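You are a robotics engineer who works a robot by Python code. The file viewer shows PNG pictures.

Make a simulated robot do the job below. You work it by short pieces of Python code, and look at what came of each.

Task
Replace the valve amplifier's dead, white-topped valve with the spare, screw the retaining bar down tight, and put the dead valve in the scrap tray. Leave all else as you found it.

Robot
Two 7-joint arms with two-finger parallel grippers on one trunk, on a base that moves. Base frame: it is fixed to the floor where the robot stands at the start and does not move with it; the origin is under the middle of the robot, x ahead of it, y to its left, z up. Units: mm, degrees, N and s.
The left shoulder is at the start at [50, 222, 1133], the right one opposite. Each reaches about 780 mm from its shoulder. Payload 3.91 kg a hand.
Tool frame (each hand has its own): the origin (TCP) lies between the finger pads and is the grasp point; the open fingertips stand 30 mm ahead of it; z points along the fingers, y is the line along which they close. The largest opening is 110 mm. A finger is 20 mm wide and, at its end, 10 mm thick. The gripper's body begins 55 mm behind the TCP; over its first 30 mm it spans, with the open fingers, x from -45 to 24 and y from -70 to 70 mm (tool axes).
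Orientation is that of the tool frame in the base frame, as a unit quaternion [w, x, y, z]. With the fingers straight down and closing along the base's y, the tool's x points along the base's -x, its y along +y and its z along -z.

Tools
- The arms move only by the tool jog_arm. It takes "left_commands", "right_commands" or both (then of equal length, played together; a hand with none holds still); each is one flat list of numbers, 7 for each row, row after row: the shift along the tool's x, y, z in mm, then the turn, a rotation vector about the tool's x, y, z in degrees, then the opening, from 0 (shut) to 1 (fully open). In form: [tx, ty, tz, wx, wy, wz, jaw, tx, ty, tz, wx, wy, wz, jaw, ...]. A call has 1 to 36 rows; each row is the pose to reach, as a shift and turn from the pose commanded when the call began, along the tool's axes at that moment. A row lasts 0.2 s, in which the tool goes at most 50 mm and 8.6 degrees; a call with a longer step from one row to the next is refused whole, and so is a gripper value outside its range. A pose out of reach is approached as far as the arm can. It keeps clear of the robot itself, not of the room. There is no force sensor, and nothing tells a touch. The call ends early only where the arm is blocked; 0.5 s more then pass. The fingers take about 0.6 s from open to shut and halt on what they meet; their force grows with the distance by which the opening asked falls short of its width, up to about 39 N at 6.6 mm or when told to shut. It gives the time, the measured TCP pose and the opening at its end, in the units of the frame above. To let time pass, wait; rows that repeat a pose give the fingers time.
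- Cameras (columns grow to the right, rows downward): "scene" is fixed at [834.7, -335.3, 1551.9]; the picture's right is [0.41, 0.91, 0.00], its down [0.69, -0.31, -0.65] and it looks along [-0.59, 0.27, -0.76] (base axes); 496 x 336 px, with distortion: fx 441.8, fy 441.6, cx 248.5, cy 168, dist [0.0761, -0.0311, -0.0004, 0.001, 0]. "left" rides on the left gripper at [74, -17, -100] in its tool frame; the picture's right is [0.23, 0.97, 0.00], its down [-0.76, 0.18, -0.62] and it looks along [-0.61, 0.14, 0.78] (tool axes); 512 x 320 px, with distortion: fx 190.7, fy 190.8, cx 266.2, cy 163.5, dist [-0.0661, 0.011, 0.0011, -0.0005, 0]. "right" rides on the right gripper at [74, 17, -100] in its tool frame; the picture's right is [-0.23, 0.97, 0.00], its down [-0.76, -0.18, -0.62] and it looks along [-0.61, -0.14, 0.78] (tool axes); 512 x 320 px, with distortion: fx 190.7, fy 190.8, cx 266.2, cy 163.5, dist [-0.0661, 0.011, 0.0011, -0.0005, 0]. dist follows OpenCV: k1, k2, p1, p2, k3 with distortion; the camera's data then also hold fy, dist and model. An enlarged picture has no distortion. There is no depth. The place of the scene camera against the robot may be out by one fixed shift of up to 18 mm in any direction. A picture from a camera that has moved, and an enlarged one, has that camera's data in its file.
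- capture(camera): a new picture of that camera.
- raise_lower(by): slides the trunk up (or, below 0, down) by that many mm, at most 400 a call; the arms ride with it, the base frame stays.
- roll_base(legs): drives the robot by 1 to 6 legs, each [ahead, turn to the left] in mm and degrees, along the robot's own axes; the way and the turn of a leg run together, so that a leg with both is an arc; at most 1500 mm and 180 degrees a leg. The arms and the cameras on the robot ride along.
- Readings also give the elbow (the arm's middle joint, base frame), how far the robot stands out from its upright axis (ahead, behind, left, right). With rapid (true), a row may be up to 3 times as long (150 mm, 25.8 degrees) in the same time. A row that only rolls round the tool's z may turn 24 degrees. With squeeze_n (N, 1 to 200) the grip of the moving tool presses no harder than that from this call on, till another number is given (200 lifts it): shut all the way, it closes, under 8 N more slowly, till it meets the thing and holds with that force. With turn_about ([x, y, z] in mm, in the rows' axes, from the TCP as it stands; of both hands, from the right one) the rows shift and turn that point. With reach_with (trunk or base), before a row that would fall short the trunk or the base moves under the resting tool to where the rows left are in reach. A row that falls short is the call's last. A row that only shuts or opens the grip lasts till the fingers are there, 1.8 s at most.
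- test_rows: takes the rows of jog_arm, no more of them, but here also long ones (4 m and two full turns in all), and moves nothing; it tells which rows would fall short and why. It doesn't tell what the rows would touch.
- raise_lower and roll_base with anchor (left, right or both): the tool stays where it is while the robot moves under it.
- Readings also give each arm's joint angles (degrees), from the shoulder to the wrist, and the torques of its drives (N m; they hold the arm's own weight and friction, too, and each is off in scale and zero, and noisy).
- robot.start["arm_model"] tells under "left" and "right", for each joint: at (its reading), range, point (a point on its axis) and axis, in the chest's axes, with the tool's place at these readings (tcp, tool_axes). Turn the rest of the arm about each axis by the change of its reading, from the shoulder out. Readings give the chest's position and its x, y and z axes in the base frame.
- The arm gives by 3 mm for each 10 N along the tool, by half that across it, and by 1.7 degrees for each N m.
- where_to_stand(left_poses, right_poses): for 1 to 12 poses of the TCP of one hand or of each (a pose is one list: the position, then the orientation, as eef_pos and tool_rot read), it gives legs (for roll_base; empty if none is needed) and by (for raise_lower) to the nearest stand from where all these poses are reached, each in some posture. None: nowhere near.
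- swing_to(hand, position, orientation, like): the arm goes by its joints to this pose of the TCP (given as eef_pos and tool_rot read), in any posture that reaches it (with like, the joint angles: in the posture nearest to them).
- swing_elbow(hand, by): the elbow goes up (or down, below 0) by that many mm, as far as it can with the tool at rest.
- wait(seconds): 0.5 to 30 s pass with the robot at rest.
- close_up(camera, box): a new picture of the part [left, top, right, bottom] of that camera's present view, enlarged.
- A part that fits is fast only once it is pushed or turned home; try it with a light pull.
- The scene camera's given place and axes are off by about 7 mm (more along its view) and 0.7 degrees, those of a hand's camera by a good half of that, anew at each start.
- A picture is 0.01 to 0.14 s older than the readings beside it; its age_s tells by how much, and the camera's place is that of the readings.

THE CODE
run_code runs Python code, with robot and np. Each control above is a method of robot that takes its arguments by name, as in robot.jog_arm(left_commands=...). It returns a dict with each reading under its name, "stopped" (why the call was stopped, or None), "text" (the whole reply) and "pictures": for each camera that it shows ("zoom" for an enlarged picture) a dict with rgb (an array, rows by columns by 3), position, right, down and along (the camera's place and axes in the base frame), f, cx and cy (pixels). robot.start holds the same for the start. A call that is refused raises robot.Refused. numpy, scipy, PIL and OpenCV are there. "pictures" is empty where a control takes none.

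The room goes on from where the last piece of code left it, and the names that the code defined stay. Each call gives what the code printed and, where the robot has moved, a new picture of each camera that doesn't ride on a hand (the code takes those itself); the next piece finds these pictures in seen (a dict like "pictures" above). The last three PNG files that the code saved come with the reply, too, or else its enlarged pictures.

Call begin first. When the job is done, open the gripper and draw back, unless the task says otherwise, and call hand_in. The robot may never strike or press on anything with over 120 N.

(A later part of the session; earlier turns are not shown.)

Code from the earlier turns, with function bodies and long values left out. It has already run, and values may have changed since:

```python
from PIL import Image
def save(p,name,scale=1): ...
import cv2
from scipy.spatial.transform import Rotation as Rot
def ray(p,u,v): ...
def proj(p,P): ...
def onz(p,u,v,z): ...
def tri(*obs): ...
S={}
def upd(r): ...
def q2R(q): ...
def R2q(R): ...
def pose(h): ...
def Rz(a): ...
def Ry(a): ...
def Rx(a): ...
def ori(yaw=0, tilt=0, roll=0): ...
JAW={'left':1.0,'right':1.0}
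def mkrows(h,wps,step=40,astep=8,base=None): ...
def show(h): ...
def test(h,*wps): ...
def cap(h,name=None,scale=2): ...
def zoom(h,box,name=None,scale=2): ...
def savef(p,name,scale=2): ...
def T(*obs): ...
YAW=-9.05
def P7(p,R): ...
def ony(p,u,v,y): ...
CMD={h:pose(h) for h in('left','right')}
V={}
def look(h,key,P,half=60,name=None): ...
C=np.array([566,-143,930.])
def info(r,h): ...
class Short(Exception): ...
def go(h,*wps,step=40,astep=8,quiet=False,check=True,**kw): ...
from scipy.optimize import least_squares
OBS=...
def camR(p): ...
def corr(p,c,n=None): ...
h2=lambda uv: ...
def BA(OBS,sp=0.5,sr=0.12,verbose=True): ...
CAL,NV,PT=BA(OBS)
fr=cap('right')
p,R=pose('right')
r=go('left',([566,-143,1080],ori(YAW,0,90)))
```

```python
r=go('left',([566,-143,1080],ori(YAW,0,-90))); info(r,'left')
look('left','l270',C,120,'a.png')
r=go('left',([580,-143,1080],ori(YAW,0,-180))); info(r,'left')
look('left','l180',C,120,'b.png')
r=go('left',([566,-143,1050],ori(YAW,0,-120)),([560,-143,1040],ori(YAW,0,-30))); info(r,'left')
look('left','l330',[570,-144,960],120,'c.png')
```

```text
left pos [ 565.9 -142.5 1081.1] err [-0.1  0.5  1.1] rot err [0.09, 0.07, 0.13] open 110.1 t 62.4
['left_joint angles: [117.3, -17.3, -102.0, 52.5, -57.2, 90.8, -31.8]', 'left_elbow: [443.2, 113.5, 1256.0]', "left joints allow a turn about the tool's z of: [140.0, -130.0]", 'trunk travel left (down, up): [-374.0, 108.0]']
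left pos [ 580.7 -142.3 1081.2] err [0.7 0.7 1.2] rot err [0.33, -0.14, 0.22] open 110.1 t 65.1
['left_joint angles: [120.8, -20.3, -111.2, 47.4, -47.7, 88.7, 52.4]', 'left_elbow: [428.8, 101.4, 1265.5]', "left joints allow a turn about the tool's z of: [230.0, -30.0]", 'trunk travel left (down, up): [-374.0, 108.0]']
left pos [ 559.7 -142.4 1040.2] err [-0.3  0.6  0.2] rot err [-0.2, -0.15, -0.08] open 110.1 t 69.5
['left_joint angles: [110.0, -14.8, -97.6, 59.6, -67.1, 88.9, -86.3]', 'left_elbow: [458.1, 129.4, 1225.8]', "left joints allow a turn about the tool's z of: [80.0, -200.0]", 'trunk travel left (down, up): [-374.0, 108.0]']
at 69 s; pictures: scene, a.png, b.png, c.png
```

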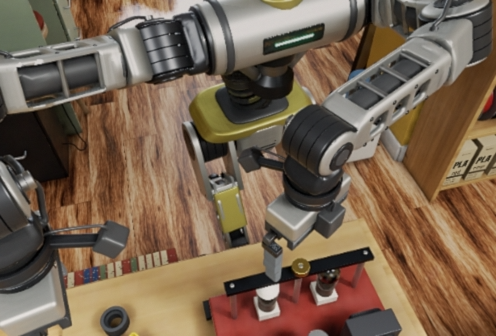

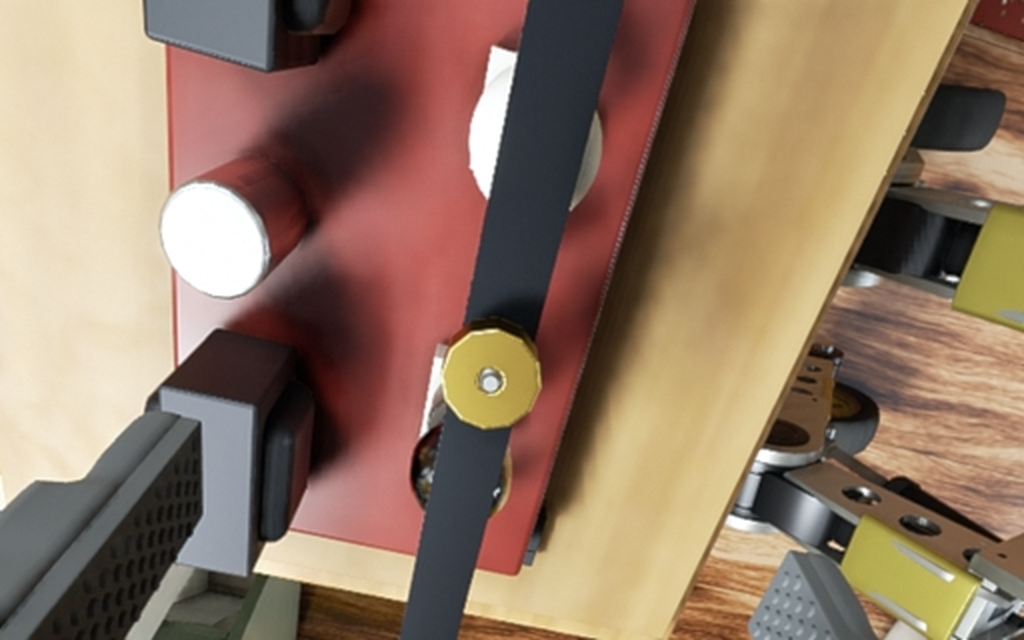

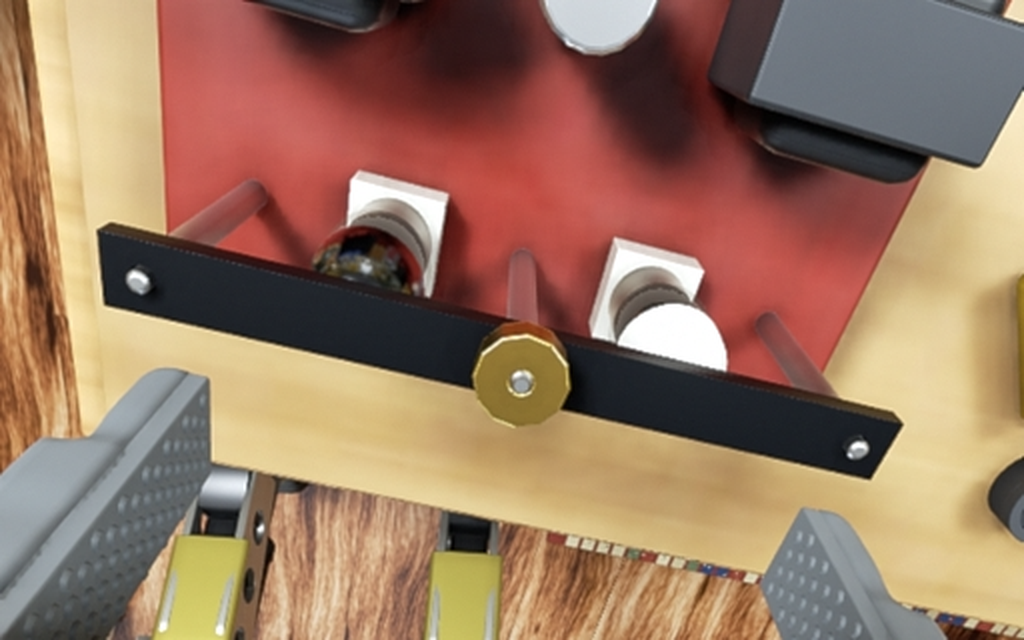

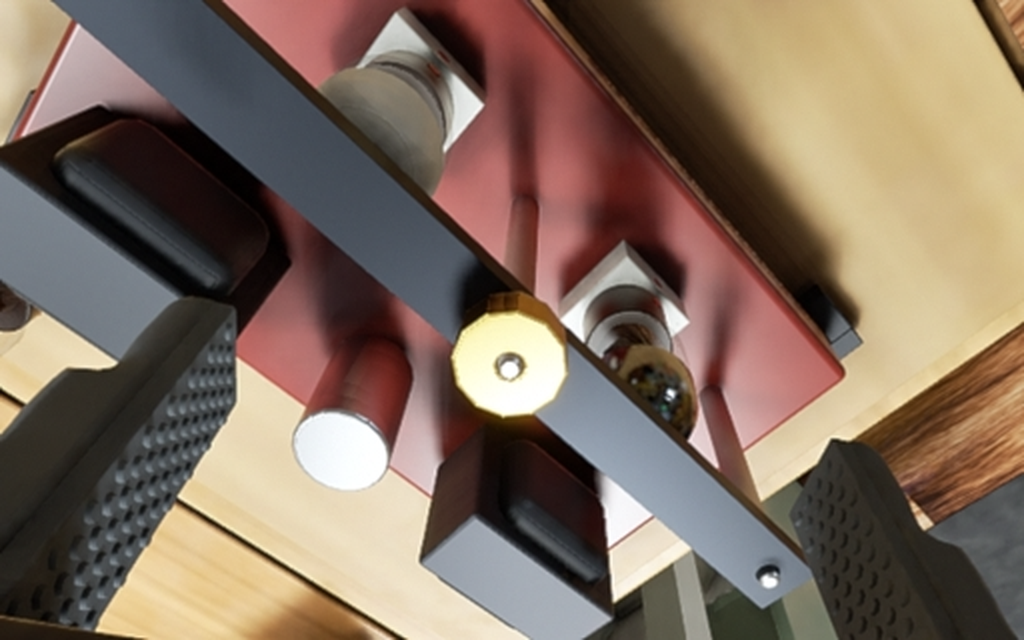

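```python
OBS['l0']=dict(pin1=(132,320),stud=(506,418),pin2=(833,475),bFR=(91,274),bBR=(99,342),bFL=(877,453),bBL=(850,499),s1FR=(343,206),s1FL=(439,229),s2FR=(603,271),s2FL=(690,294),s2BR=(582,355),t1FL=(349,494),t1BL=(343,556),t2FR=(583,540),t2BR=(565,598),t2FL=(752,574),t2BL=(722,626),cap=(464,539))
OBS['l270']=dict(stud=(490,382),cap=(216,238),t1FL=(271,71),t1BL=(145,37),t2FR=(255,407),t2BR=(159,387),t2FL=(249,576))
OBS['l180']=dict(stud=(521,382),pin1=(857,449),pin2=(138,282),bBR=(902,425),bFR=(870,478),bBL=(98,231),bFL=(105,305),s2BR=(447,201),s2BL=(351,178),s1BR=(704,272),s1BL=(614,249),t1FL=(751,99),t1FR=(977,166))
OBS['l330']=dict(stud=(510,367),pin2=(769,577),bBL=(763,608),cap=(341,451),s1FL=(484,106),s2FL=(689,321),t2FR=(473,513),t2BR=(420,561),t2FL=(612,619))
OBS['r180'].update(s1BL=(591,189),s1BR=(690,167),s2BL=(332,258),t2FL=(55,150))
for k in('s2','s3','s4'): OBS[k].pop('ftBR')
OBS['s1'].pop('ftBR')
CAL,NV,PT=BA(OBS)
def CV(k): return corr(V[k],CAL[V[k]['hand']],NV.get(k))
p,R=V['l330_full']['tool']
print(proj(corr(V['l330_full'],CAL['left']),[p+R@np.array(t) for t in [(10,55,30),(-10,55,30),(10,-55,30),(-10,-55,30)]])*2+0.5)
zz=look('left','nut',PT['stud'],30,'a.png')
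save(V['nut_full'],'b.png',2)
```

```text
cal {'left': [0.53, -0.8, 0.55, -0.21, -0.04, -0.46], 'right': [-0.97, 3.68, 3.0, 0.07, -0.06, 0.03]} sd [0.75, 1.06, 1.31, 0.16, 0.17, 0.17, 0.62, 1.08, 1.24, 0.15, 0.15, 0.14]
r0 [0.32, -0.54, 0.08, -0.06, 0.01, -0.06] {'t1FL': 1.4}
r90 [0.76, -0.48, 0.41, -0.04, -0.14, 0.11] {}
r180 [0.63, 0.03, -0.22, 0.05, -0.01, -0.03] {'s2BR': 2.2}
r270 [0.87, -0.0, -0.37, -0.01, -0.01, -0.02] {}
r290 [-0.69, -0.21, 0.03, -0.05, 0.07, -0.02] {'t2FR': 1.3}
rf [0.1, -0.12, 0.17, -0.03, -0.02, -0.04] {'s2FR': 1.3}
s1 [-0.43, 0.35, -0.09, 0.05, 0.05, 0.03] {}
s2 [-0.26, -0.63, 0.01, -0.09, 0.04, 0.02] {}
s3 [0.37, 0.11, -0.02, 0.02, -0.06, 0.01] {}
s4 [0.1, 0.15, 0.04, 0.02, -0.01, -0.01] {}
l0 [-0.71, -0.23, -0.71, -0.01, 0.1, -0.11] {'bBL': 1.8}
l270 [-1.27, 0.73, 0.35, 0.12, 0.08, 0.03] {'t1BL': 1.4}
l180 [0.01, 0.92, 0.28, 0.05, -0.04, -0.13] {}
l330 [-0.08, 0.11, -0.04, -0.01, -0.07, 0.44] {'bBL': 1.4}
bBL [597.7 -31.6 967.8]
bBR [ 561.4 -260.   968. ]
bFL [578.8 -29.  968.1]
bFR [ 542.7 -257.2  967.3]
cap [ 659.9 -159.1  914.3]
chBR [ 669.3 -299.7  855.4]
pin1 [ 553.6 -248.3  969.7]
pin2 [586.7 -40.7 970.1]
s1BL [ 581.6 -178.7  871.7]
s1BR [ 576.9 -213.   877.5]
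s1FL [ 548.4 -173.6  874.2]
s1FR [ 543.3 -208.   873.7]
s2BL [598.  -81.2 876.4]
s2BR [ 592.5 -114.9  874.5]
s2FL [564.2 -75.5 874.7]
s2FR [ 558.8 -110.1  874. ]
sdot [ 730.1 -283.9  834.8]
stud [ 570.5 -144.4  978.7]
t1BL [ 666.9 -209.2  923.3]
t1BR [ 655.3 -281.5  922.6]
t1FL [ 635.9 -204.   922.6]
t1FR [ 624.3 -276.1  922.7]
t2BR [ 683.6 -113.2  921.6]
t2FL [662.2 -37.1 924.7]
t2FR [ 651.4 -108.9  922.8]
[[671.7 274.8]
 [650.9 313.8]
 [389.7 212. ]
 [389.  259.9]]
at 69 s; pictures: a.png, b.png
```

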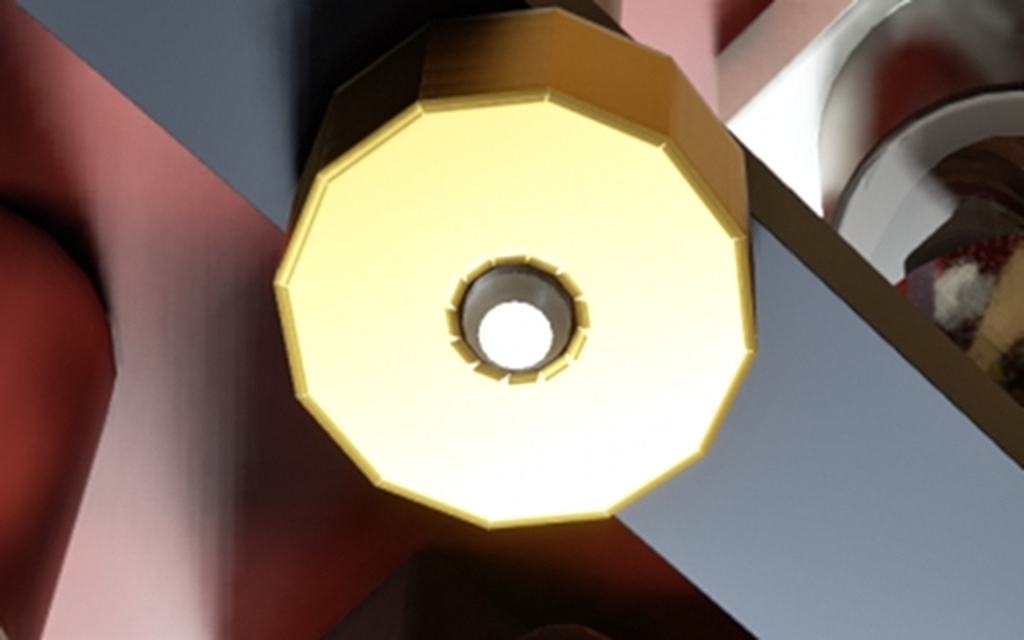

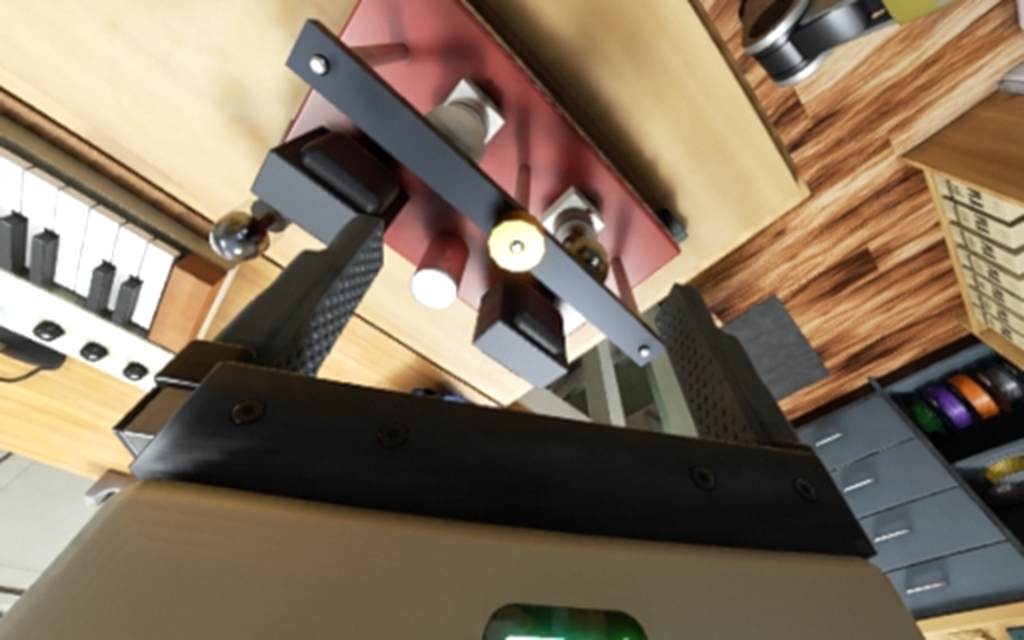

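```python
q=corr(V['nut'],CAL['left'],NV['l330'])
cs=[(422,98),(547,90),(666,142),(742,239),(756,352),(703,455),(611,517),(490,529),(379,485),(298,398),(276,285),(321,175)]
for z in (976,978,980):
    Pn=np.array([onz(q,*h2(c),z) for c in cs]); c0=Pn.mean(0)
    print(z,c0,np.linalg.norm(Pn-c0,axis=1).mean(), np.round(np.degrees(np.arctan2(*(Pn-c0)[:,1::-1].T))%30,1), 'stud',onz(q,*h2((516,335)),z))
Pn=np.array([onz(q,*h2(c),978) for c in cs])
for c,P in zip([(430,24),(553,7),(670,56),(745,152)],Pn):
    zs=np.arange(955,978,0.1); e=[np.linalg.norm(onz(q,*h2(c),z)[:2]-P[:2]) for z in zs]; print(zs[np.argmin(e)],min(e))
fa=zoom('left',[165,95,245,145],'a.png'); fb=zoom('left',[300,125,380,175],'b.png')
```

```text
976 [ 571.3 -143.3  976. ] 13.67902227355921 [25.2 26.8 26.7 26.3 26.5 25.7 26.9 26.6 26.8 26.5 26.4 25.7] stud [ 572.2 -142.9  976. ]
978 [ 570.4 -143.8  978. ] 13.513273776467221 [25.2 26.8 26.7 26.3 26.5 25.7 26.9 26.6 26.8 26.5 26.4 25.7] stud [ 571.3 -143.4  978. ]
980 [ 569.5 -144.3  980. ] 13.347525279375214 [25.2 26.8 26.7 26.3 26.5 25.7 26.9 26.6 26.8 26.5 26.4 25.7] stud [ 570.4 -143.8  980. ]
968.000000000003 0.20778047195002725
966.6000000000026 0.06214484658137837
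966.4000000000026 0.1566663276462958
966.7000000000027 0.31320641336725297
at 69 s; pictures: a.png, b.png
```

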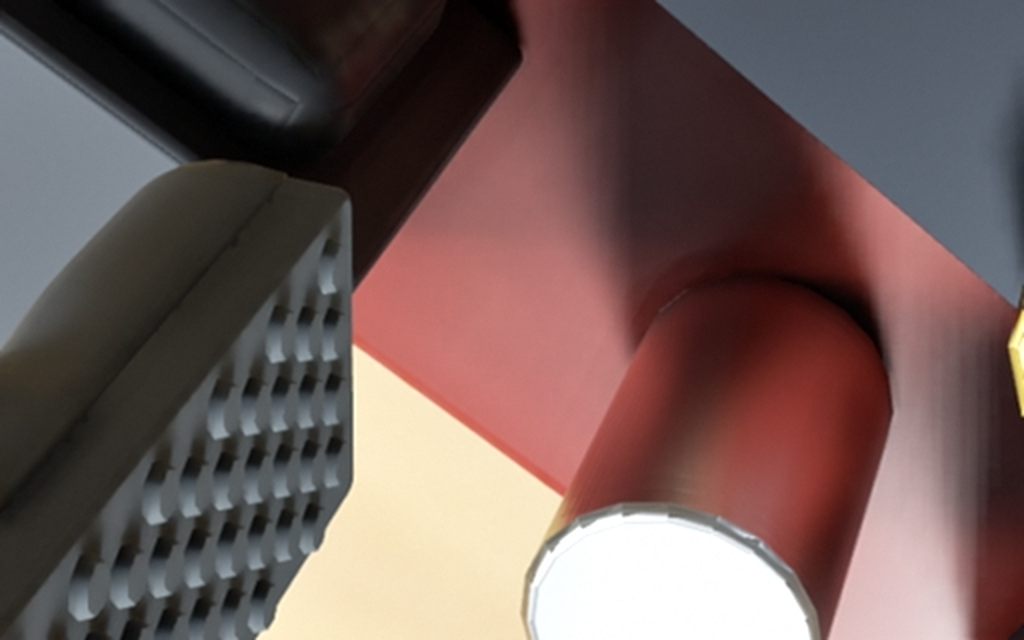

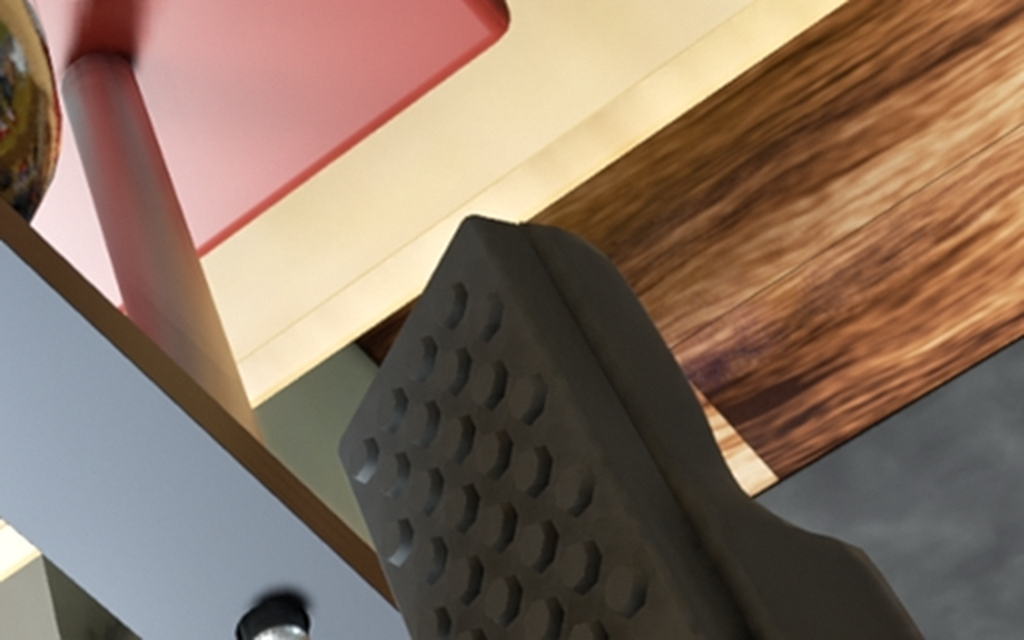

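```python
def tool_onplane(pic,h,uv,axis,val,c=None,tp=None):
    p,R=tp if tp is not None else pose(h)
    o,d=ray(corr(pic,CAL[h] if c is None else c),*h2(uv)); o=R.T@(o-p); d=R.T@d
    return o+d*(val-o[axis])/d[axis]
for pic,uv,y in [(fa,(351,192),-55),(fa,(352,487),-55),(fb,(466,212),55),(fb,(336,452),55)]:
    print(tool_onplane(pic,'left',uv,1,y),tool_onplane(pic,'left',uv,2,30))
ga=zoom('right',[160,120,240,170],'a.png'); gb=zoom('right',[315,90,395,140],'b.png')
```

```text
[  9.9 -55.   23.4] [  6.6 -57.   30. ]
[ -9.  -55.   23.2] [-13.4 -57.1  30. ]
[ 9.5 55.  25. ] [ 7.  57.8 30. ]
[-9.7 55.  24.5] [-13.3  58.1  30. ]
at 69 s; pictures: a.png, b.png
```

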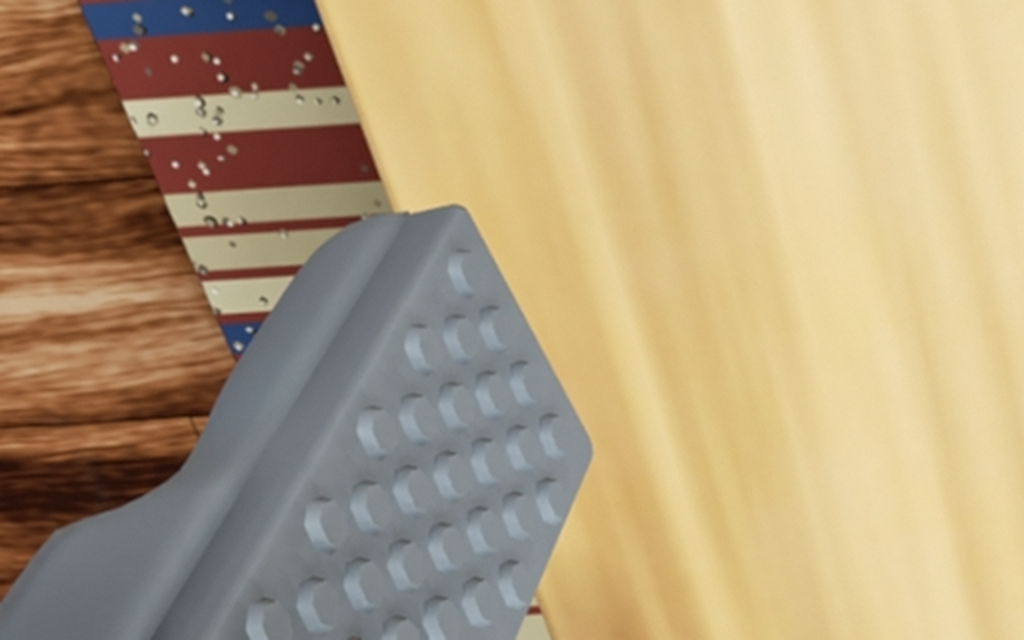

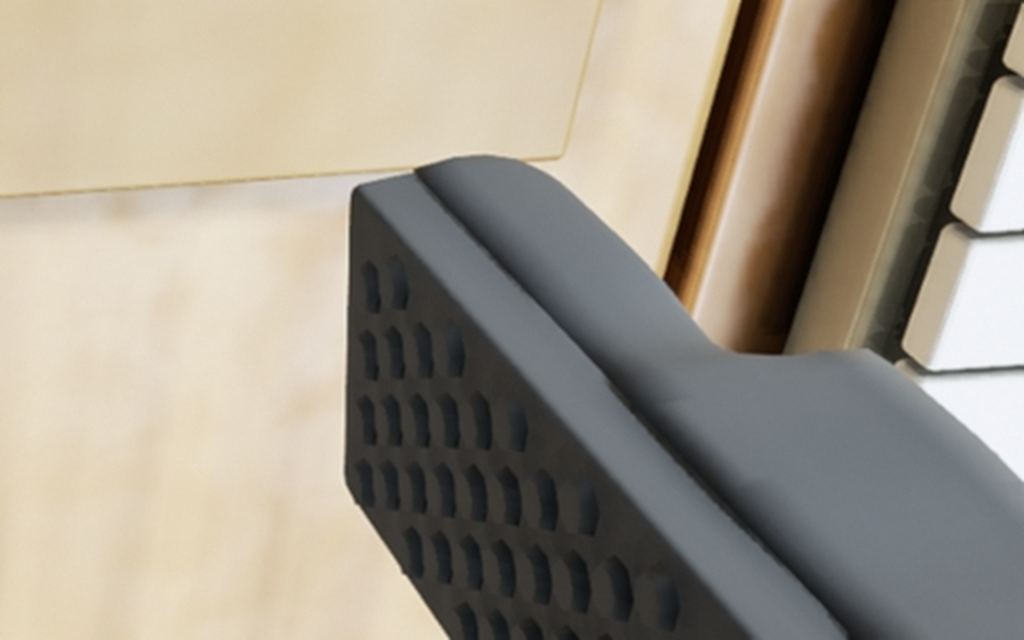

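```python
for pic,uv,y in [(ga,(464,202),-55),(ga,(596,449),-55),(gb,(351,186),55),(gb,(344,482),55)]:
    print(tool_onplane(pic,'right',uv,1,y),tool_onplane(pic,'right',uv,2,30))
```

```text
[ 10.3 -55.   28.5] [  9.6 -55.8  30. ]
[ -9.  -55.   28.5] [ -9.9 -55.8  30. ]
[12.1 55.  25.2] [ 9.9 56.5 30. ]
[-6.5 55.  25.3] [-9.4 56.5 30. ]
at 69 s; pictures: none, as the robot has not moved
```

```python
fa['tool']=fb['tool']=pose('left'); ga['tool']=gb['tool']=pose('right')
FING=[('left',fa,(351,192),1,-1),('left',fa,(352,487),-1,-1),('left',fb,(466,212),1,1),('left',fb,(336,452),-1,1),
('right',ga,(464,202),1,-1),('right',ga,(596,449),-1,-1),('right',gb,(351,186),1,1),('right',gb,(344,482),-1,1)]
def BA(OBS,sp=0.6,sr=0.12,verbose=True):
    views=list(OBS); names=sorted({n for v in views for n in OBS[v] if sum(n in OBS[w] for w in views)>1})
    X0=[tri(*[(V[v],*h2(OBS[v][n])) for v in views if n in OBS[v]])[0] for n in names]
    def un(x): return {'left':x[:6],'right':x[6:12]},x[15:15+6*len(views)].reshape(-1,6),x[15+6*len(views):].reshape(-1,3)
    def f(x,det=False):
        c,N,X=un(x); res=[];D={}
        for i,v in enumerate(views):
            q=corr(V[v],c[V[v]['hand']],N[i]); ns=[n for n in OBS[v] if n in names]
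            if not ns: continue
            e=proj(q,np.array([X[names.index(n)] for n in ns]))-np.array([h2(OBS[v][n]) for n in ns])
            res+=list(np.ravel(e)/0.7); D[v]=dict(zip(ns,np.round(np.linalg.norm(e,axis=1),1).tolist()))
        g=np.array([9.7,56,29.7])+x[12:15]; fe=[]
        for h,pic,uv,sx,sy in FING:
            p,R=pic['tool']; fe+=list((proj(corr(pic,c[h]),p+R@(g*[sx,sy,1]))[0]-h2(uv))/3)
        if det: return D,np.array(fe)*3
        return np.concatenate([res,fe,x[12:15]/[.5,.7,.7],np.ravel(N/[sp,sp,sp,sr,sr,sr]),x[:12]/([3,3,3,.4,.4,.4]*2)])
    s=least_squares(f,np.concatenate([np.zeros(15+6*len(views)),np.ravel(X0)]),loss='soft_l1',f_scale=2)
    c,N,X=un(s.x); cov=np.linalg.inv(s.jac.T@s.jac)
    if verbose:
        print('cal',{k:np.round(v,2).tolist() for k,v in c.items()},'sd',np.round(np.sqrt(np.diag(cov))[:12],2).tolist(),'fing',s.x[12:15])
        D,fe=f(s.x,True); print(fe)
        for v,n in zip(views,N): print(v,np.round(n,2).tolist(),{k:e for k,e in D.get(v,{}).items() if e>1.2})
        for n,x in zip(names,X): print(n,x)
    return c,dict(zip(views,N)),dict(zip(names,X))
CAL,NV,PT=BA(OBS)
```

```text
cal {'left': [0.92, -3.45, 1.29, -0.38, -0.1, -0.44], 'right': [-1.33, 3.9, 3.43, 0.12, -0.03, 0.07]} sd [0.51, 0.63, 0.97, 0.16, 0.16, 0.13, 0.44, 0.59, 0.93, 0.15, 0.13, 0.11] fing [ 0.   0.  -0.4]
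[ 1.7 -3.1  2.5 -3.8 -1.  -1.5 -1.6 -4.1 -2.7  1.7 -2.4  1.9  0.9  2.6
  1.2  4.2]
r0 [0.12, -0.46, -0.35, -0.07, -0.01, -0.03] {'t1FL': 1.4}
r90 [1.04, -0.42, 0.31, -0.02, -0.1, 0.1] {}
r180 [0.93, -0.25, -0.71, 0.04, 0.02, -0.04] {'s2BR': 2.2, 's1BL': 1.3}
r270 [0.74, -0.21, -0.81, -0.02, 0.01, -0.01] {'t2FR': 1.3}
r290 [-1.13, -0.35, -0.18, -0.04, 0.06, -0.01] {'t2FR': 1.4}
rf [-0.11, 0.0, -0.49, -0.05, 0.01, -0.03] {'s2FR': 1.4}
s1 [-0.9, 0.45, -0.25, 0.04, 0.05, 0.04] {}
s2 [-0.22, -0.59, -0.06, -0.06, 0.02, 0.01] {}
s3 [0.47, 0.01, -0.02, 0.01, -0.05, 0.02] {}
s4 [-0.1, -0.0, 0.02, 0.0, 0.01, 0.0] {}
l0 [0.1, -0.46, 0.09, -0.01, 0.07, -0.07] {'bBL': 2.0}
l270 [-1.19, 1.61, 0.93, 0.12, 0.03, 0.04] {}
l180 [-0.79, 0.99, 1.32, 0.02, -0.03, -0.13] {'s1BL': 1.3}
l330 [0.8, 0.44, 0.6, 0.0, -0.11, 0.43] {}
bBL [597.8 -31.6 966.7]
bBR [ 561.4 -260.2  967. ]
bFL [578.9 -29.  966.9]
bFR [ 542.6 -257.3  966.4]
cap [ 659.9 -159.2  913.5]
chBR [ 669.2 -299.6  855. ]
pin1 [ 553.6 -248.4  968.8]
pin2 [586.8 -40.8 969.1]
s1BL [ 581.5 -178.8  870.8]
s1BR [ 576.7 -213.3  876. ]
s1FL [ 548.5 -173.7  873.2]
s1FR [ 543.4 -208.2  872.6]
s2BL [598.  -81.5 875.9]
s2BR [ 592.5 -115.1  873.6]
s2FL [564.4 -75.5 873.5]
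s2FR [ 559.  -110.2  872.9]
sdot [ 730.  -283.8  834.4]
stud [ 570.5 -144.5  977.7]
t1BL [ 666.8 -209.2  922.8]
t1BR [ 655.2 -281.5  922.1]
t1FL [ 635.9 -204.1  921.9]
t1FR [ 624.2 -276.1  922.1]
t2BR [ 683.6 -113.4  921. ]
t2FL [662.4 -37.3 923.9]
t2FR [ 651.6 -109.   921.9]
at 69 s; pictures: none, as the robot has not moved
```

```python
STUD=np.array([570.3,-144.4])
def oz(a): return ori(a,0,0)
def yaw_of(h):
    R=pose(h)[1]; return np.degrees(np.arctan2(-R[1,0],-R[0,0]))
A0=-48.6
r=go('left',([*STUD,1040],oz(A0),0.42)); info(r,'left')
r=go('left',([*STUD,1015],oz(A0)),step=15)
z=look('left','n1',[*STUD,975],45,'a.png')
q=corr(z,CAL['left'])
print(proj(q,[[*STUD,978]])*2+.5)
```

```text
left pos [ 570.8 -144.2 1040.1] err [0.5 0.2 0.1] rot err [-0.2, -0.16, 0.08] open 46.3 t 71.8
['left_joint angles: [105.8, -16.0, -92.2, 55.4, -73.8, 92.9, -157.0]', 'left_elbow: [461.9, 123.0, 1208.3]', "left joints allow a turn about the tool's z of: [10.0, -280.0]", 'trunk travel left (down, up): [-374.0, 108.0]']
left pos [ 570.5 -144.9 1014.6] err [ 0.2 -0.5 -0.4] rot err [-0.2, -0.16, 0.08] open 46.3 t 72.7
[[505. 374.]]
at 73 s; pictures: scene, a.png
```

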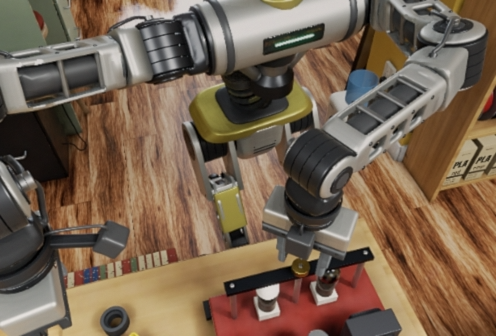

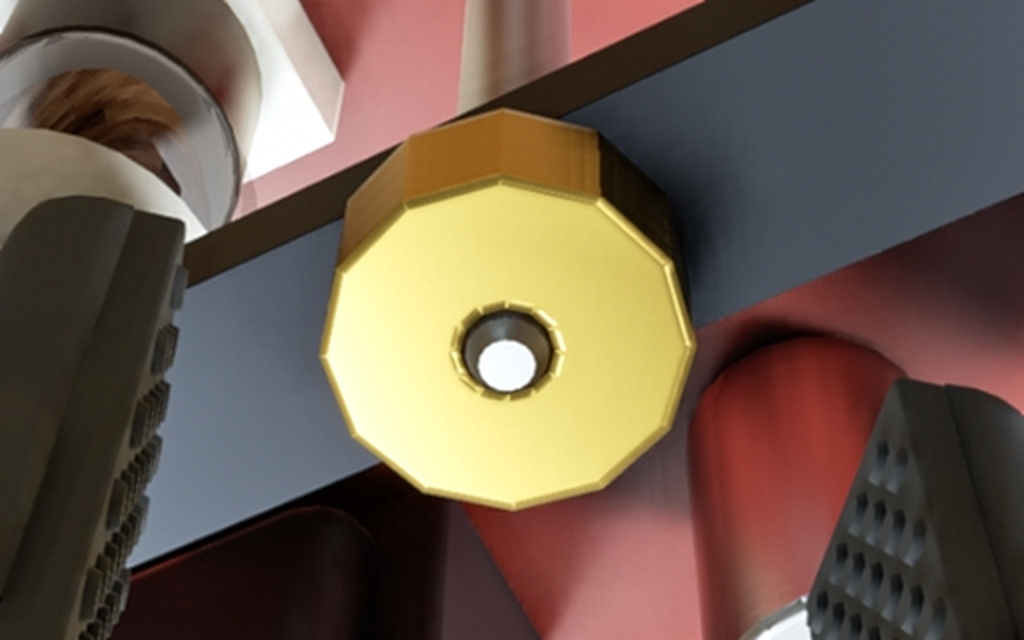

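```python
from scipy.ndimage import map_coordinates, gaussian_filter
from scipy.optimize import minimize
RN=13/np.cos(np.radians(15))
def nut_pts(x,n=5):
    a=np.radians(x[3]+30*np.arange(13)); Cn=np.stack([x[0]+RN*np.cos(a),x[1]+RN*np.sin(a),np.full(13,x[2])],1)
    t=np.linspace(.2,.8,n)[None,:,None]
    P=(Cn[:-1,None]*(1-t)+Cn[1:,None]*t).reshape(-1,3)
    am=np.radians(x[3]+15+30*np.arange(12)); N=np.repeat(np.stack([np.cos(am),np.sin(am),0*am],1),n,0)
    return P,N,Cn
def fit_pts(q,cs,x0):
    def f(x):
        uv=proj(q,nut_pts(x)[2][:12]); return np.ravel([uv[np.argmin(np.linalg.norm(uv-h2(c),axis=1))]-h2(c) for c in cs])
    s=least_squares(f,x0); return s.x,np.abs(s.fun).max()
cs=[(502,177),(601,196),(671,264),(697,347),(671,428),(604,488),(513,511),(421,492),(352,439),(320,357),(337,271),(404,203)]
x,e=fit_pts(q,cs,[*STUD,978.5,26.4]); print(np.round(x,2).tolist(),e)
def overlay(pic,q,polys,name,scale=2,col=(0,255,0)):
    im=np.array(Image.fromarray(pic['rgb'].astype(np.uint8)).resize((pic['rgb'].shape[1]*scale,pic['rgb'].shape[0]*scale),Image.LANCZOS))
    for P in polys:
        uv=(proj(q,P)+.5)*scale-.5
        if len(uv)==1: cv2.drawMarker(im,tuple(int(round(a)) for a in uv[0]),col,cv2.MARKER_CROSS,10,1)
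        else: cv2.polylines(im,[np.round(uv*16).astype(np.int32)],False,col,1,cv2.LINE_AA,4)
    Image.fromarray(im).save(name)
p,R=pose('left'); print('nut in tool',R.T@(x[:3]-p))
for uv in [(183,222),(893,379)]: print(tool_onplane(z,'left',uv,2,29.3))
```

```text
[569.63, -143.71, 976.58, 26.55] 1.2439985848928927
nut in tool [ 1.6  0.1 38. ]
[ 10.7 -23.2  29.3]
[10.5 24.8 29.3]
at 73 s; pictures: none, as the robot has not moved
```

```python
STUD=np.array([570.0,-144.2])
r=go('left',([*STUD,998],oz(A0)),step=8)
print(S['left_joint torques'])
z=look('left','n2',[*STUD,975],45,'a.png')
r=go('left',(None,None,0.0),(None,None,0.0),(None,None,0.0)); print(S['left_joint torques'])
z=look('left','n3',[*STUD,975],45,'b.png')
for da in (1,2,3,5,8,12,20):
    r=go('left',(None,oz(A0+da)),quiet=True); print(da,round(yaw_of('left')-A0,2),S['left_opening'],S['left_joint torques'],pose('left')[0])
z=look('left','n4',[*STUD,975],45,'c.png')
```

```text
left pos [ 569.8 -144.5  998. ] err [-0.2 -0.3  0. ] rot err [-0.05, -0.1, 0.03] open 46.3 t 73.6
[12.17, 0.34, 3.61, -2.06, -0.14, -0.19, 0.03]
left pos [ 569.9 -144.6  997.9] err [-0.1 -0.4 -0.1] rot err [-0.26, -0.01, 0.19] open 25.1 t 74.6
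[12.58, 0.31, 3.87, -1.56, -0.12, -0.11, 0.05]
1 0.7 25.1 [13.12, 0.82, 3.64, -2.26, -0.36, -0.55, 0.19] [ 569.9 -144.6  997.9]
2 1.57 25.1 [13.11, 0.54, 3.81, -2.46, -0.34, -0.54, 0.21] [ 569.9 -144.6  997.9]
3 2.59 25.1 [13.26, 1.59, 3.31, -2.6, -0.48, -0.33, 0.2] [ 569.9 -144.6  997.9]
5 4.55 25.1 [13.09, 1.8, 3.5, -2.48, -0.47, -0.32, 0.19] [ 569.9 -144.6  997.9]
8 7.49 25.1 [13.14, 1.43, 3.56, -2.72, -0.53, -0.29, 0.17] [ 569.8 -144.7  997.9]
12 11.26 25.1 [13.27, 1.32, 3.29, -2.56, -0.52, -0.37, 0.16] [ 569.8 -144.7  997.9]
20 19.75 25.1 [13.82, 2.19, 3.6, -3.06, -0.56, -0.23, 0.07] [ 569.8 -144.8  997.9]
at 78 s; pictures: scene, a.png, b.png, c.png
```

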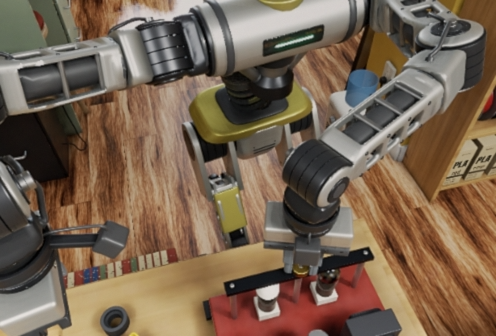

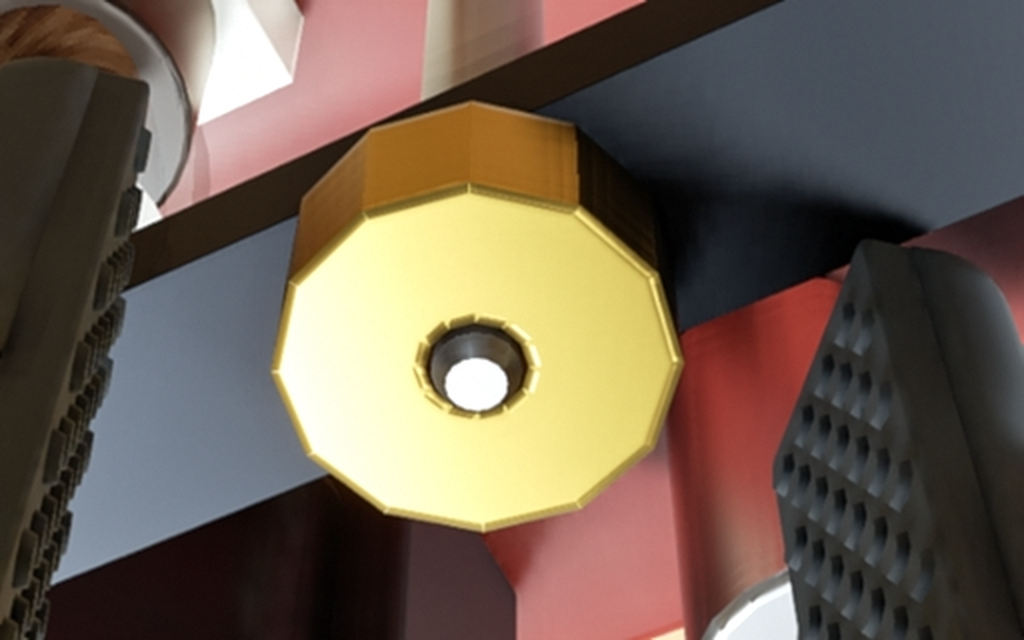

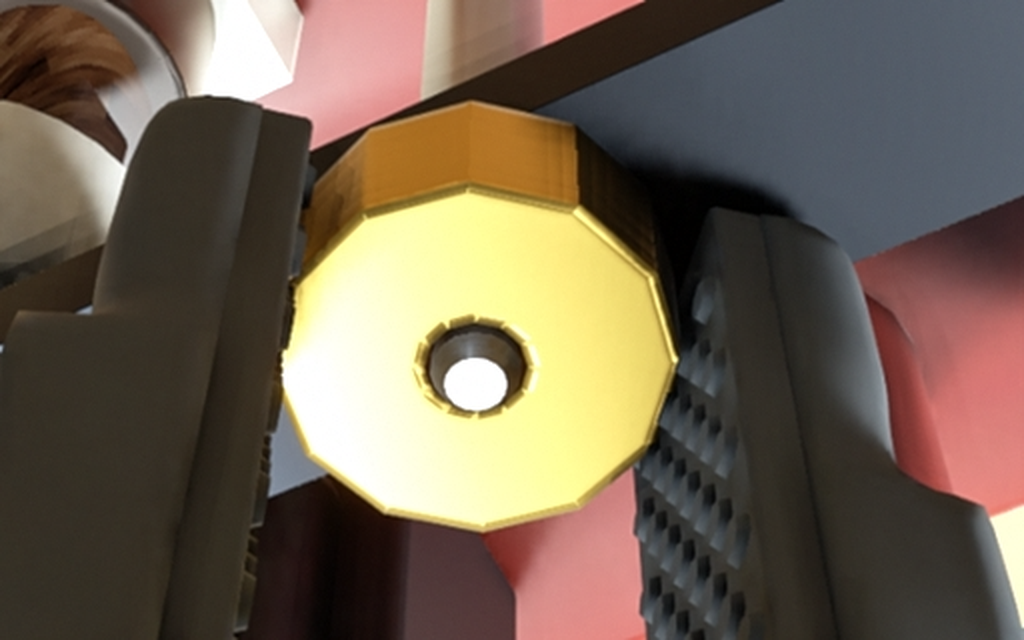

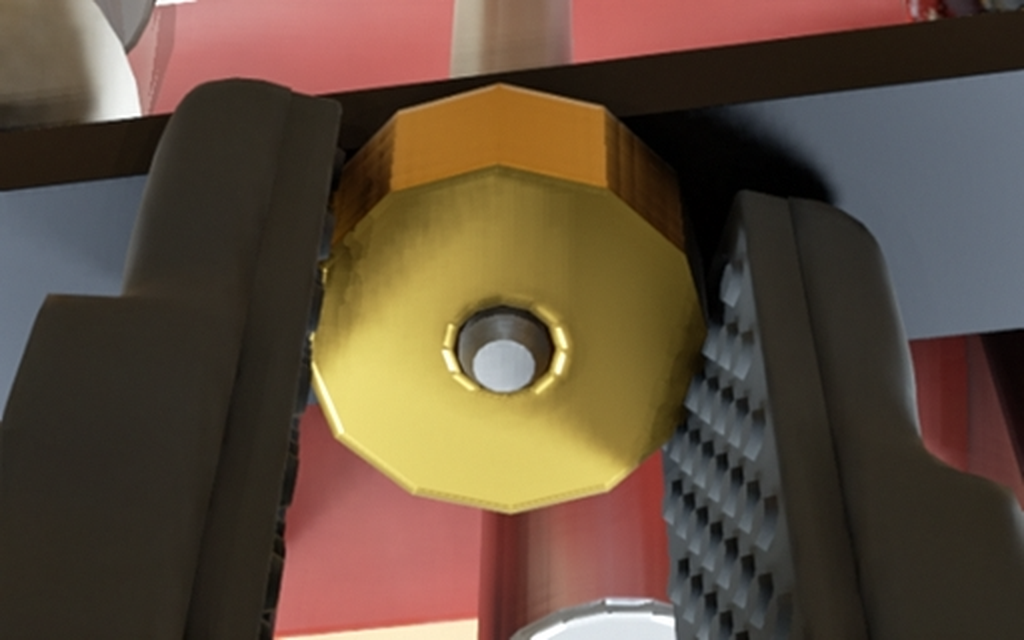

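```python
r=go('left',([*STUD,998.7],oz(A0+120))); print(S['left_joint torques'])
r=go('left',([*STUD,999.4],oz(A0+240))); print(S['left_joint torques']); info(r,'left')
z=look('left','n5',[*STUD,975],45,'a.png')
r=go('left',(None,None,0.42),(None,None,0.42))
r=go('left',([*STUD,998.7],oz(A0+120)),([*STUD,998],oz(A0)))
z=look('left','n6',[*STUD,975],45,'b.png')
```

```text
left pos [ 569.8 -145.2  997.3] err [-0.2 -1.  -1.4] rot err [-0.25, -0.04, -0.46] open 25.1 t 81.1
[12.86, 4.16, 3.13, -3.28, -0.51, 0.41, 0.1]
left pos [ 571.2 -144.6  999.1] err [ 1.2 -0.4 -0.3] rot err [0.01, -0.11, 0.08] open 25.1 t 84.5
[13.42, 3.91, 1.9, -4.57, -0.45, 0.17, 0.08]
['left_joint angles: [115.4, -19.1, -116.3, 58.1, -50.4, 76.5, 77.9]', 'left_elbow: [445.2, 108.6, 1243.1]', "left joints allow a turn about the tool's z of: [250.0, -50.0]", 'trunk travel left (down, up): [-374.0, 108.0]']
left pos [ 570.8 -143.7  998.4] err [ 0.8  0.5 -1. ] rot err [0.02, -0.23, 0.19] open 46.1 t 85.5
Traceback (most recent call last):
  File "code29", line 6, in <module>
    r=go('left',([*STUD,998.7],oz(A0+120)),([*STUD,998],oz(A0)))
  File "code17", line 9, in go
    if 'every row is in reach' not in t['text']: raise Short(t['text'])
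                                                 ^^^^^^^^^^^^^^^^^^^^^^
Short: left hand would fall short: row 23, 24, 25, 26, 27, 28, 29, 30 (row 23: the arm would meet the robot's body; short by 0.0 mm and 78.0 degrees; another posture of the arm reaches the last pose; with reach_with the robot looks for a place from which the rows are in reach)
at 85 s; pictures: scene, a.png
```

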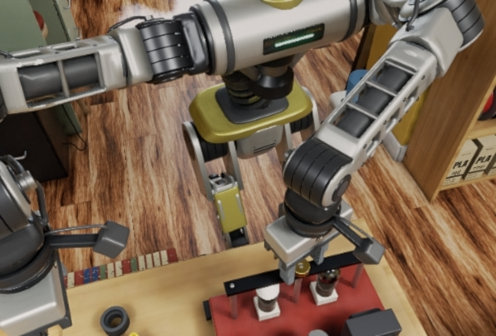

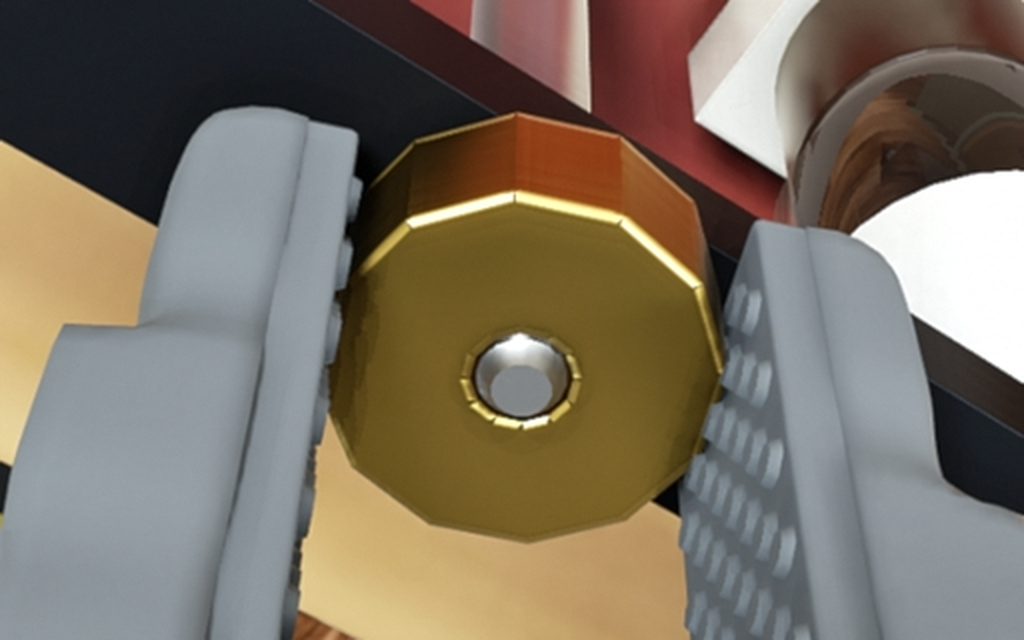

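```python
r=go('left',([*STUD,1060],None),step=20)
r=go('left',([520,50,1120],oz(A0+150)),([470,200,1130],oz(A0+48.6))); info(r,'left')
r=go('right',([560,-300,1100],oz(-90),0.42),([*STUD,1050],oz(-90))); info(r,'right')
r=upd(robot.test_rows(right_commands=[float(x) for x in np.ravel(mkrows('right',[([*STUD,1050],oz(-200)),([*STUD,1050],oz(-288.6)),([*STUD,999],None),(None,oz(-180)),(None,oz(-90)),(None,oz(11.4))],100,25)[0])])); print(r['text'])
```

```text
left pos [ 570.7 -144.1 1061.8] err [0.7 0.1 1.8] rot err [0.01, -0.11, 0.08] open 46.1 t 86.6
Traceback (most recent call last):
  File "code30", line 3, in <module>
    r=go('left',([520,50,1120],oz(A0+150)),([470,200,1130],oz(A0+48.6))); info(r,'left')
  File "code17", line 9, in go
    if 'every row is in reach' not in t['text']: raise Short(t['text'])
                                                 ^^^^^^^^^^^^^^^^^^^^^^
Short: left hand would fall short: row 24, 25 (row 24: joint 1, 3, 7 at its end (1 is at the shoulder); short by 3.0 mm and 58.0 degrees; another posture of the arm reaches the last pose; with reach_with the robot looks for a place from which the rows are in reach)
at 87 s; pictures: scene
```

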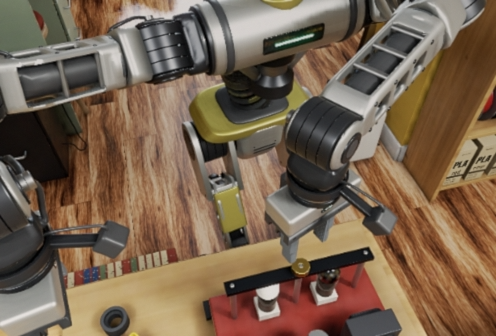

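```python
def mkrows(h,wps,step=40,astep=8,base=None):
    p0,Rr0=base if base is not None else CMD[h]
    rows=[];pp,Rp=p0,Rr0;j=JAW[h];prev=np.zeros(3)
    for w in wps:
        p=np.array(w[0],float) if w[0] is not None else pp
        R=w[1] if len(w)>1 and w[1] is not None else Rp
        if len(w)>2 and w[2] is not None: j=w[2]
        rv=Rot.from_matrix(Rp.T@R).as_rotvec()
        n=max(1,int(np.ceil(np.linalg.norm(p-pp)/step-1e-6)),int(np.ceil(np.degrees(np.linalg.norm(rv))/astep-1e-6)))
        for i in range(1,n+1):
            pi=pp+(p-pp)*i/n; Ri=Rp@Rot.from_rotvec(rv*i/n).as_matrix()
            v=np.degrees(Rot.from_matrix(Rr0.T@Ri).as_rotvec()); m=np.linalg.norm(v)
            if m>1e-6:
                v2=v*(m-360)/m
                if np.linalg.norm(v2-prev)<np.linalg.norm(v-prev): v=v2
            prev=v
            rows.append(list(Rr0.T@(pi-p0))+list(v)+[j])
        pp,Rp=p,R
    return rows,(pp,Rp),j
r=test('left',(None,oz(A0+120)),(None,oz(A0)),([*STUD,999],None),(None,oz(A0+135)),(None,oz(A0+270)))
r=go('left',(None,oz(A0+120)),(None,oz(A0)),astep=20); info(r,'left')
r=go('left',([*STUD,998],None),step=20)
z=look('left','n6',[*STUD,975],45,'b.png')
```

```text
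every row is in reach
left pos [ 571.3 -144.  1060.3] err [1.3 0.2 0.3] rot err [-0.21, 0.09, -0.07] open 46.1 t 89.4
['left_joint angles: [107.7, -16.3, -90.6, 53.6, -72.8, 95.3, -158.1]', 'left_elbow: [456.0, 120.0, 1215.0]', "left joints allow a turn about the tool's z of: [10.0, -290.0]", 'trunk travel left (down, up): [-374.0, 108.0]']
left pos [ 571.3 -144.1  997.6] err [ 1.3  0.1 -0.4] rot err [-0.15, -0.06, 0.19] open 46.1 t 90.8
at 91 s; pictures: scene, b.png
```

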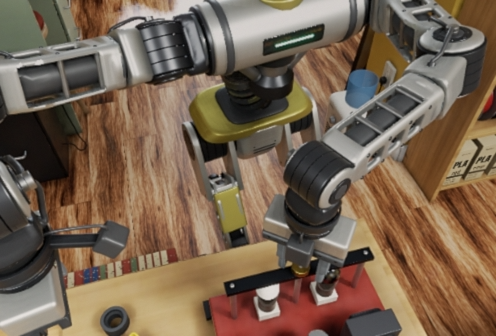

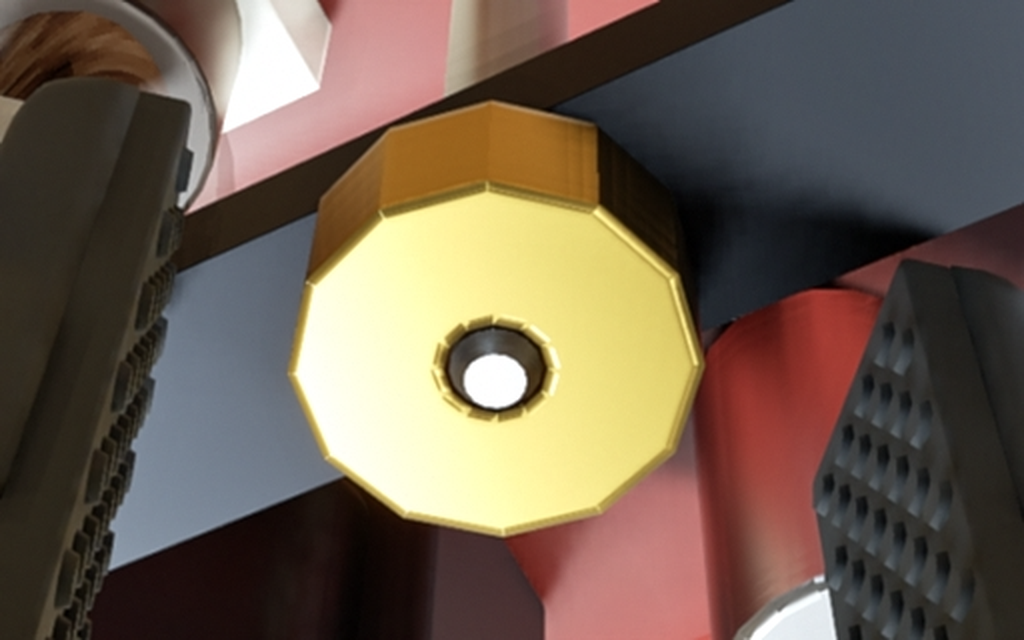

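```python
turned=240.; PITCH=1.0; Z0=998.
def stroke_out(span=270,tag=None):
    global turned
    z0=Z0+PITCH*turned/360
    go('left',([*STUD,z0],oz(A0)),quiet=True)
    go('left',(None,None,0.0),(None,None,0.0),quiet=True)
    op=S['left_opening']
    z1=z0+PITCH*span/360
    go('left',([*STUD,(z0+z1)/2],oz(A0+span/2)),([*STUD,z1],oz(A0+span)),quiet=True)
    turned+=span
    pa=pose('left')[0]; tq=S['left_joint torques']
    go('left',([*STUD,z1+3],None),quiet=True)
    pb=pose('left')[0]
    print('turned',turned,'open',op,S['left_opening'],'pos',pa,'cmd z',round(z1,1),'rise',round(pb[2]-pa[2],1),'tq',tq,S['left_joint torques'])
    if pb[2]-pa[2]>1.8: return True
    go('left',([*STUD,z1],None),quiet=True)
    go('left',(None,None,0.40),(None,None,0.40),quiet=True)
    go('left',(None,oz(A0+span/2)),(None,oz(A0)),astep=22.6,quiet=True)
    return False
for i in range(2):
    free=stroke_out()
    look('left','n7_%d'%i,[*STUD,975],45,'ab'[i]+'.png')
    if free: break
```

```text
turned 510.0 open 25.4 25.4 pos [ 569.4 -144.8 1000.2] cmd z 999.4 rise 0.0 tq [12.37, 3.42, 2.0, -3.68, -0.37, 0.06, 0.07] [14.21, 4.41, 3.17, -5.39, -0.44, 0.31, 0.02]
turned 780.0 open 25.0 25.0 pos [ 571.2 -145.2 1000.5] cmd z 1000.2 rise 0.0 tq [13.97, 3.29, 3.91, -3.75, 0.01, 0.06, 0.03] [16.34, 4.26, 5.25, -4.63, 0.18, 0.26, 0.04]
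at 119 s; pictures: scene, a.png, b.png
```

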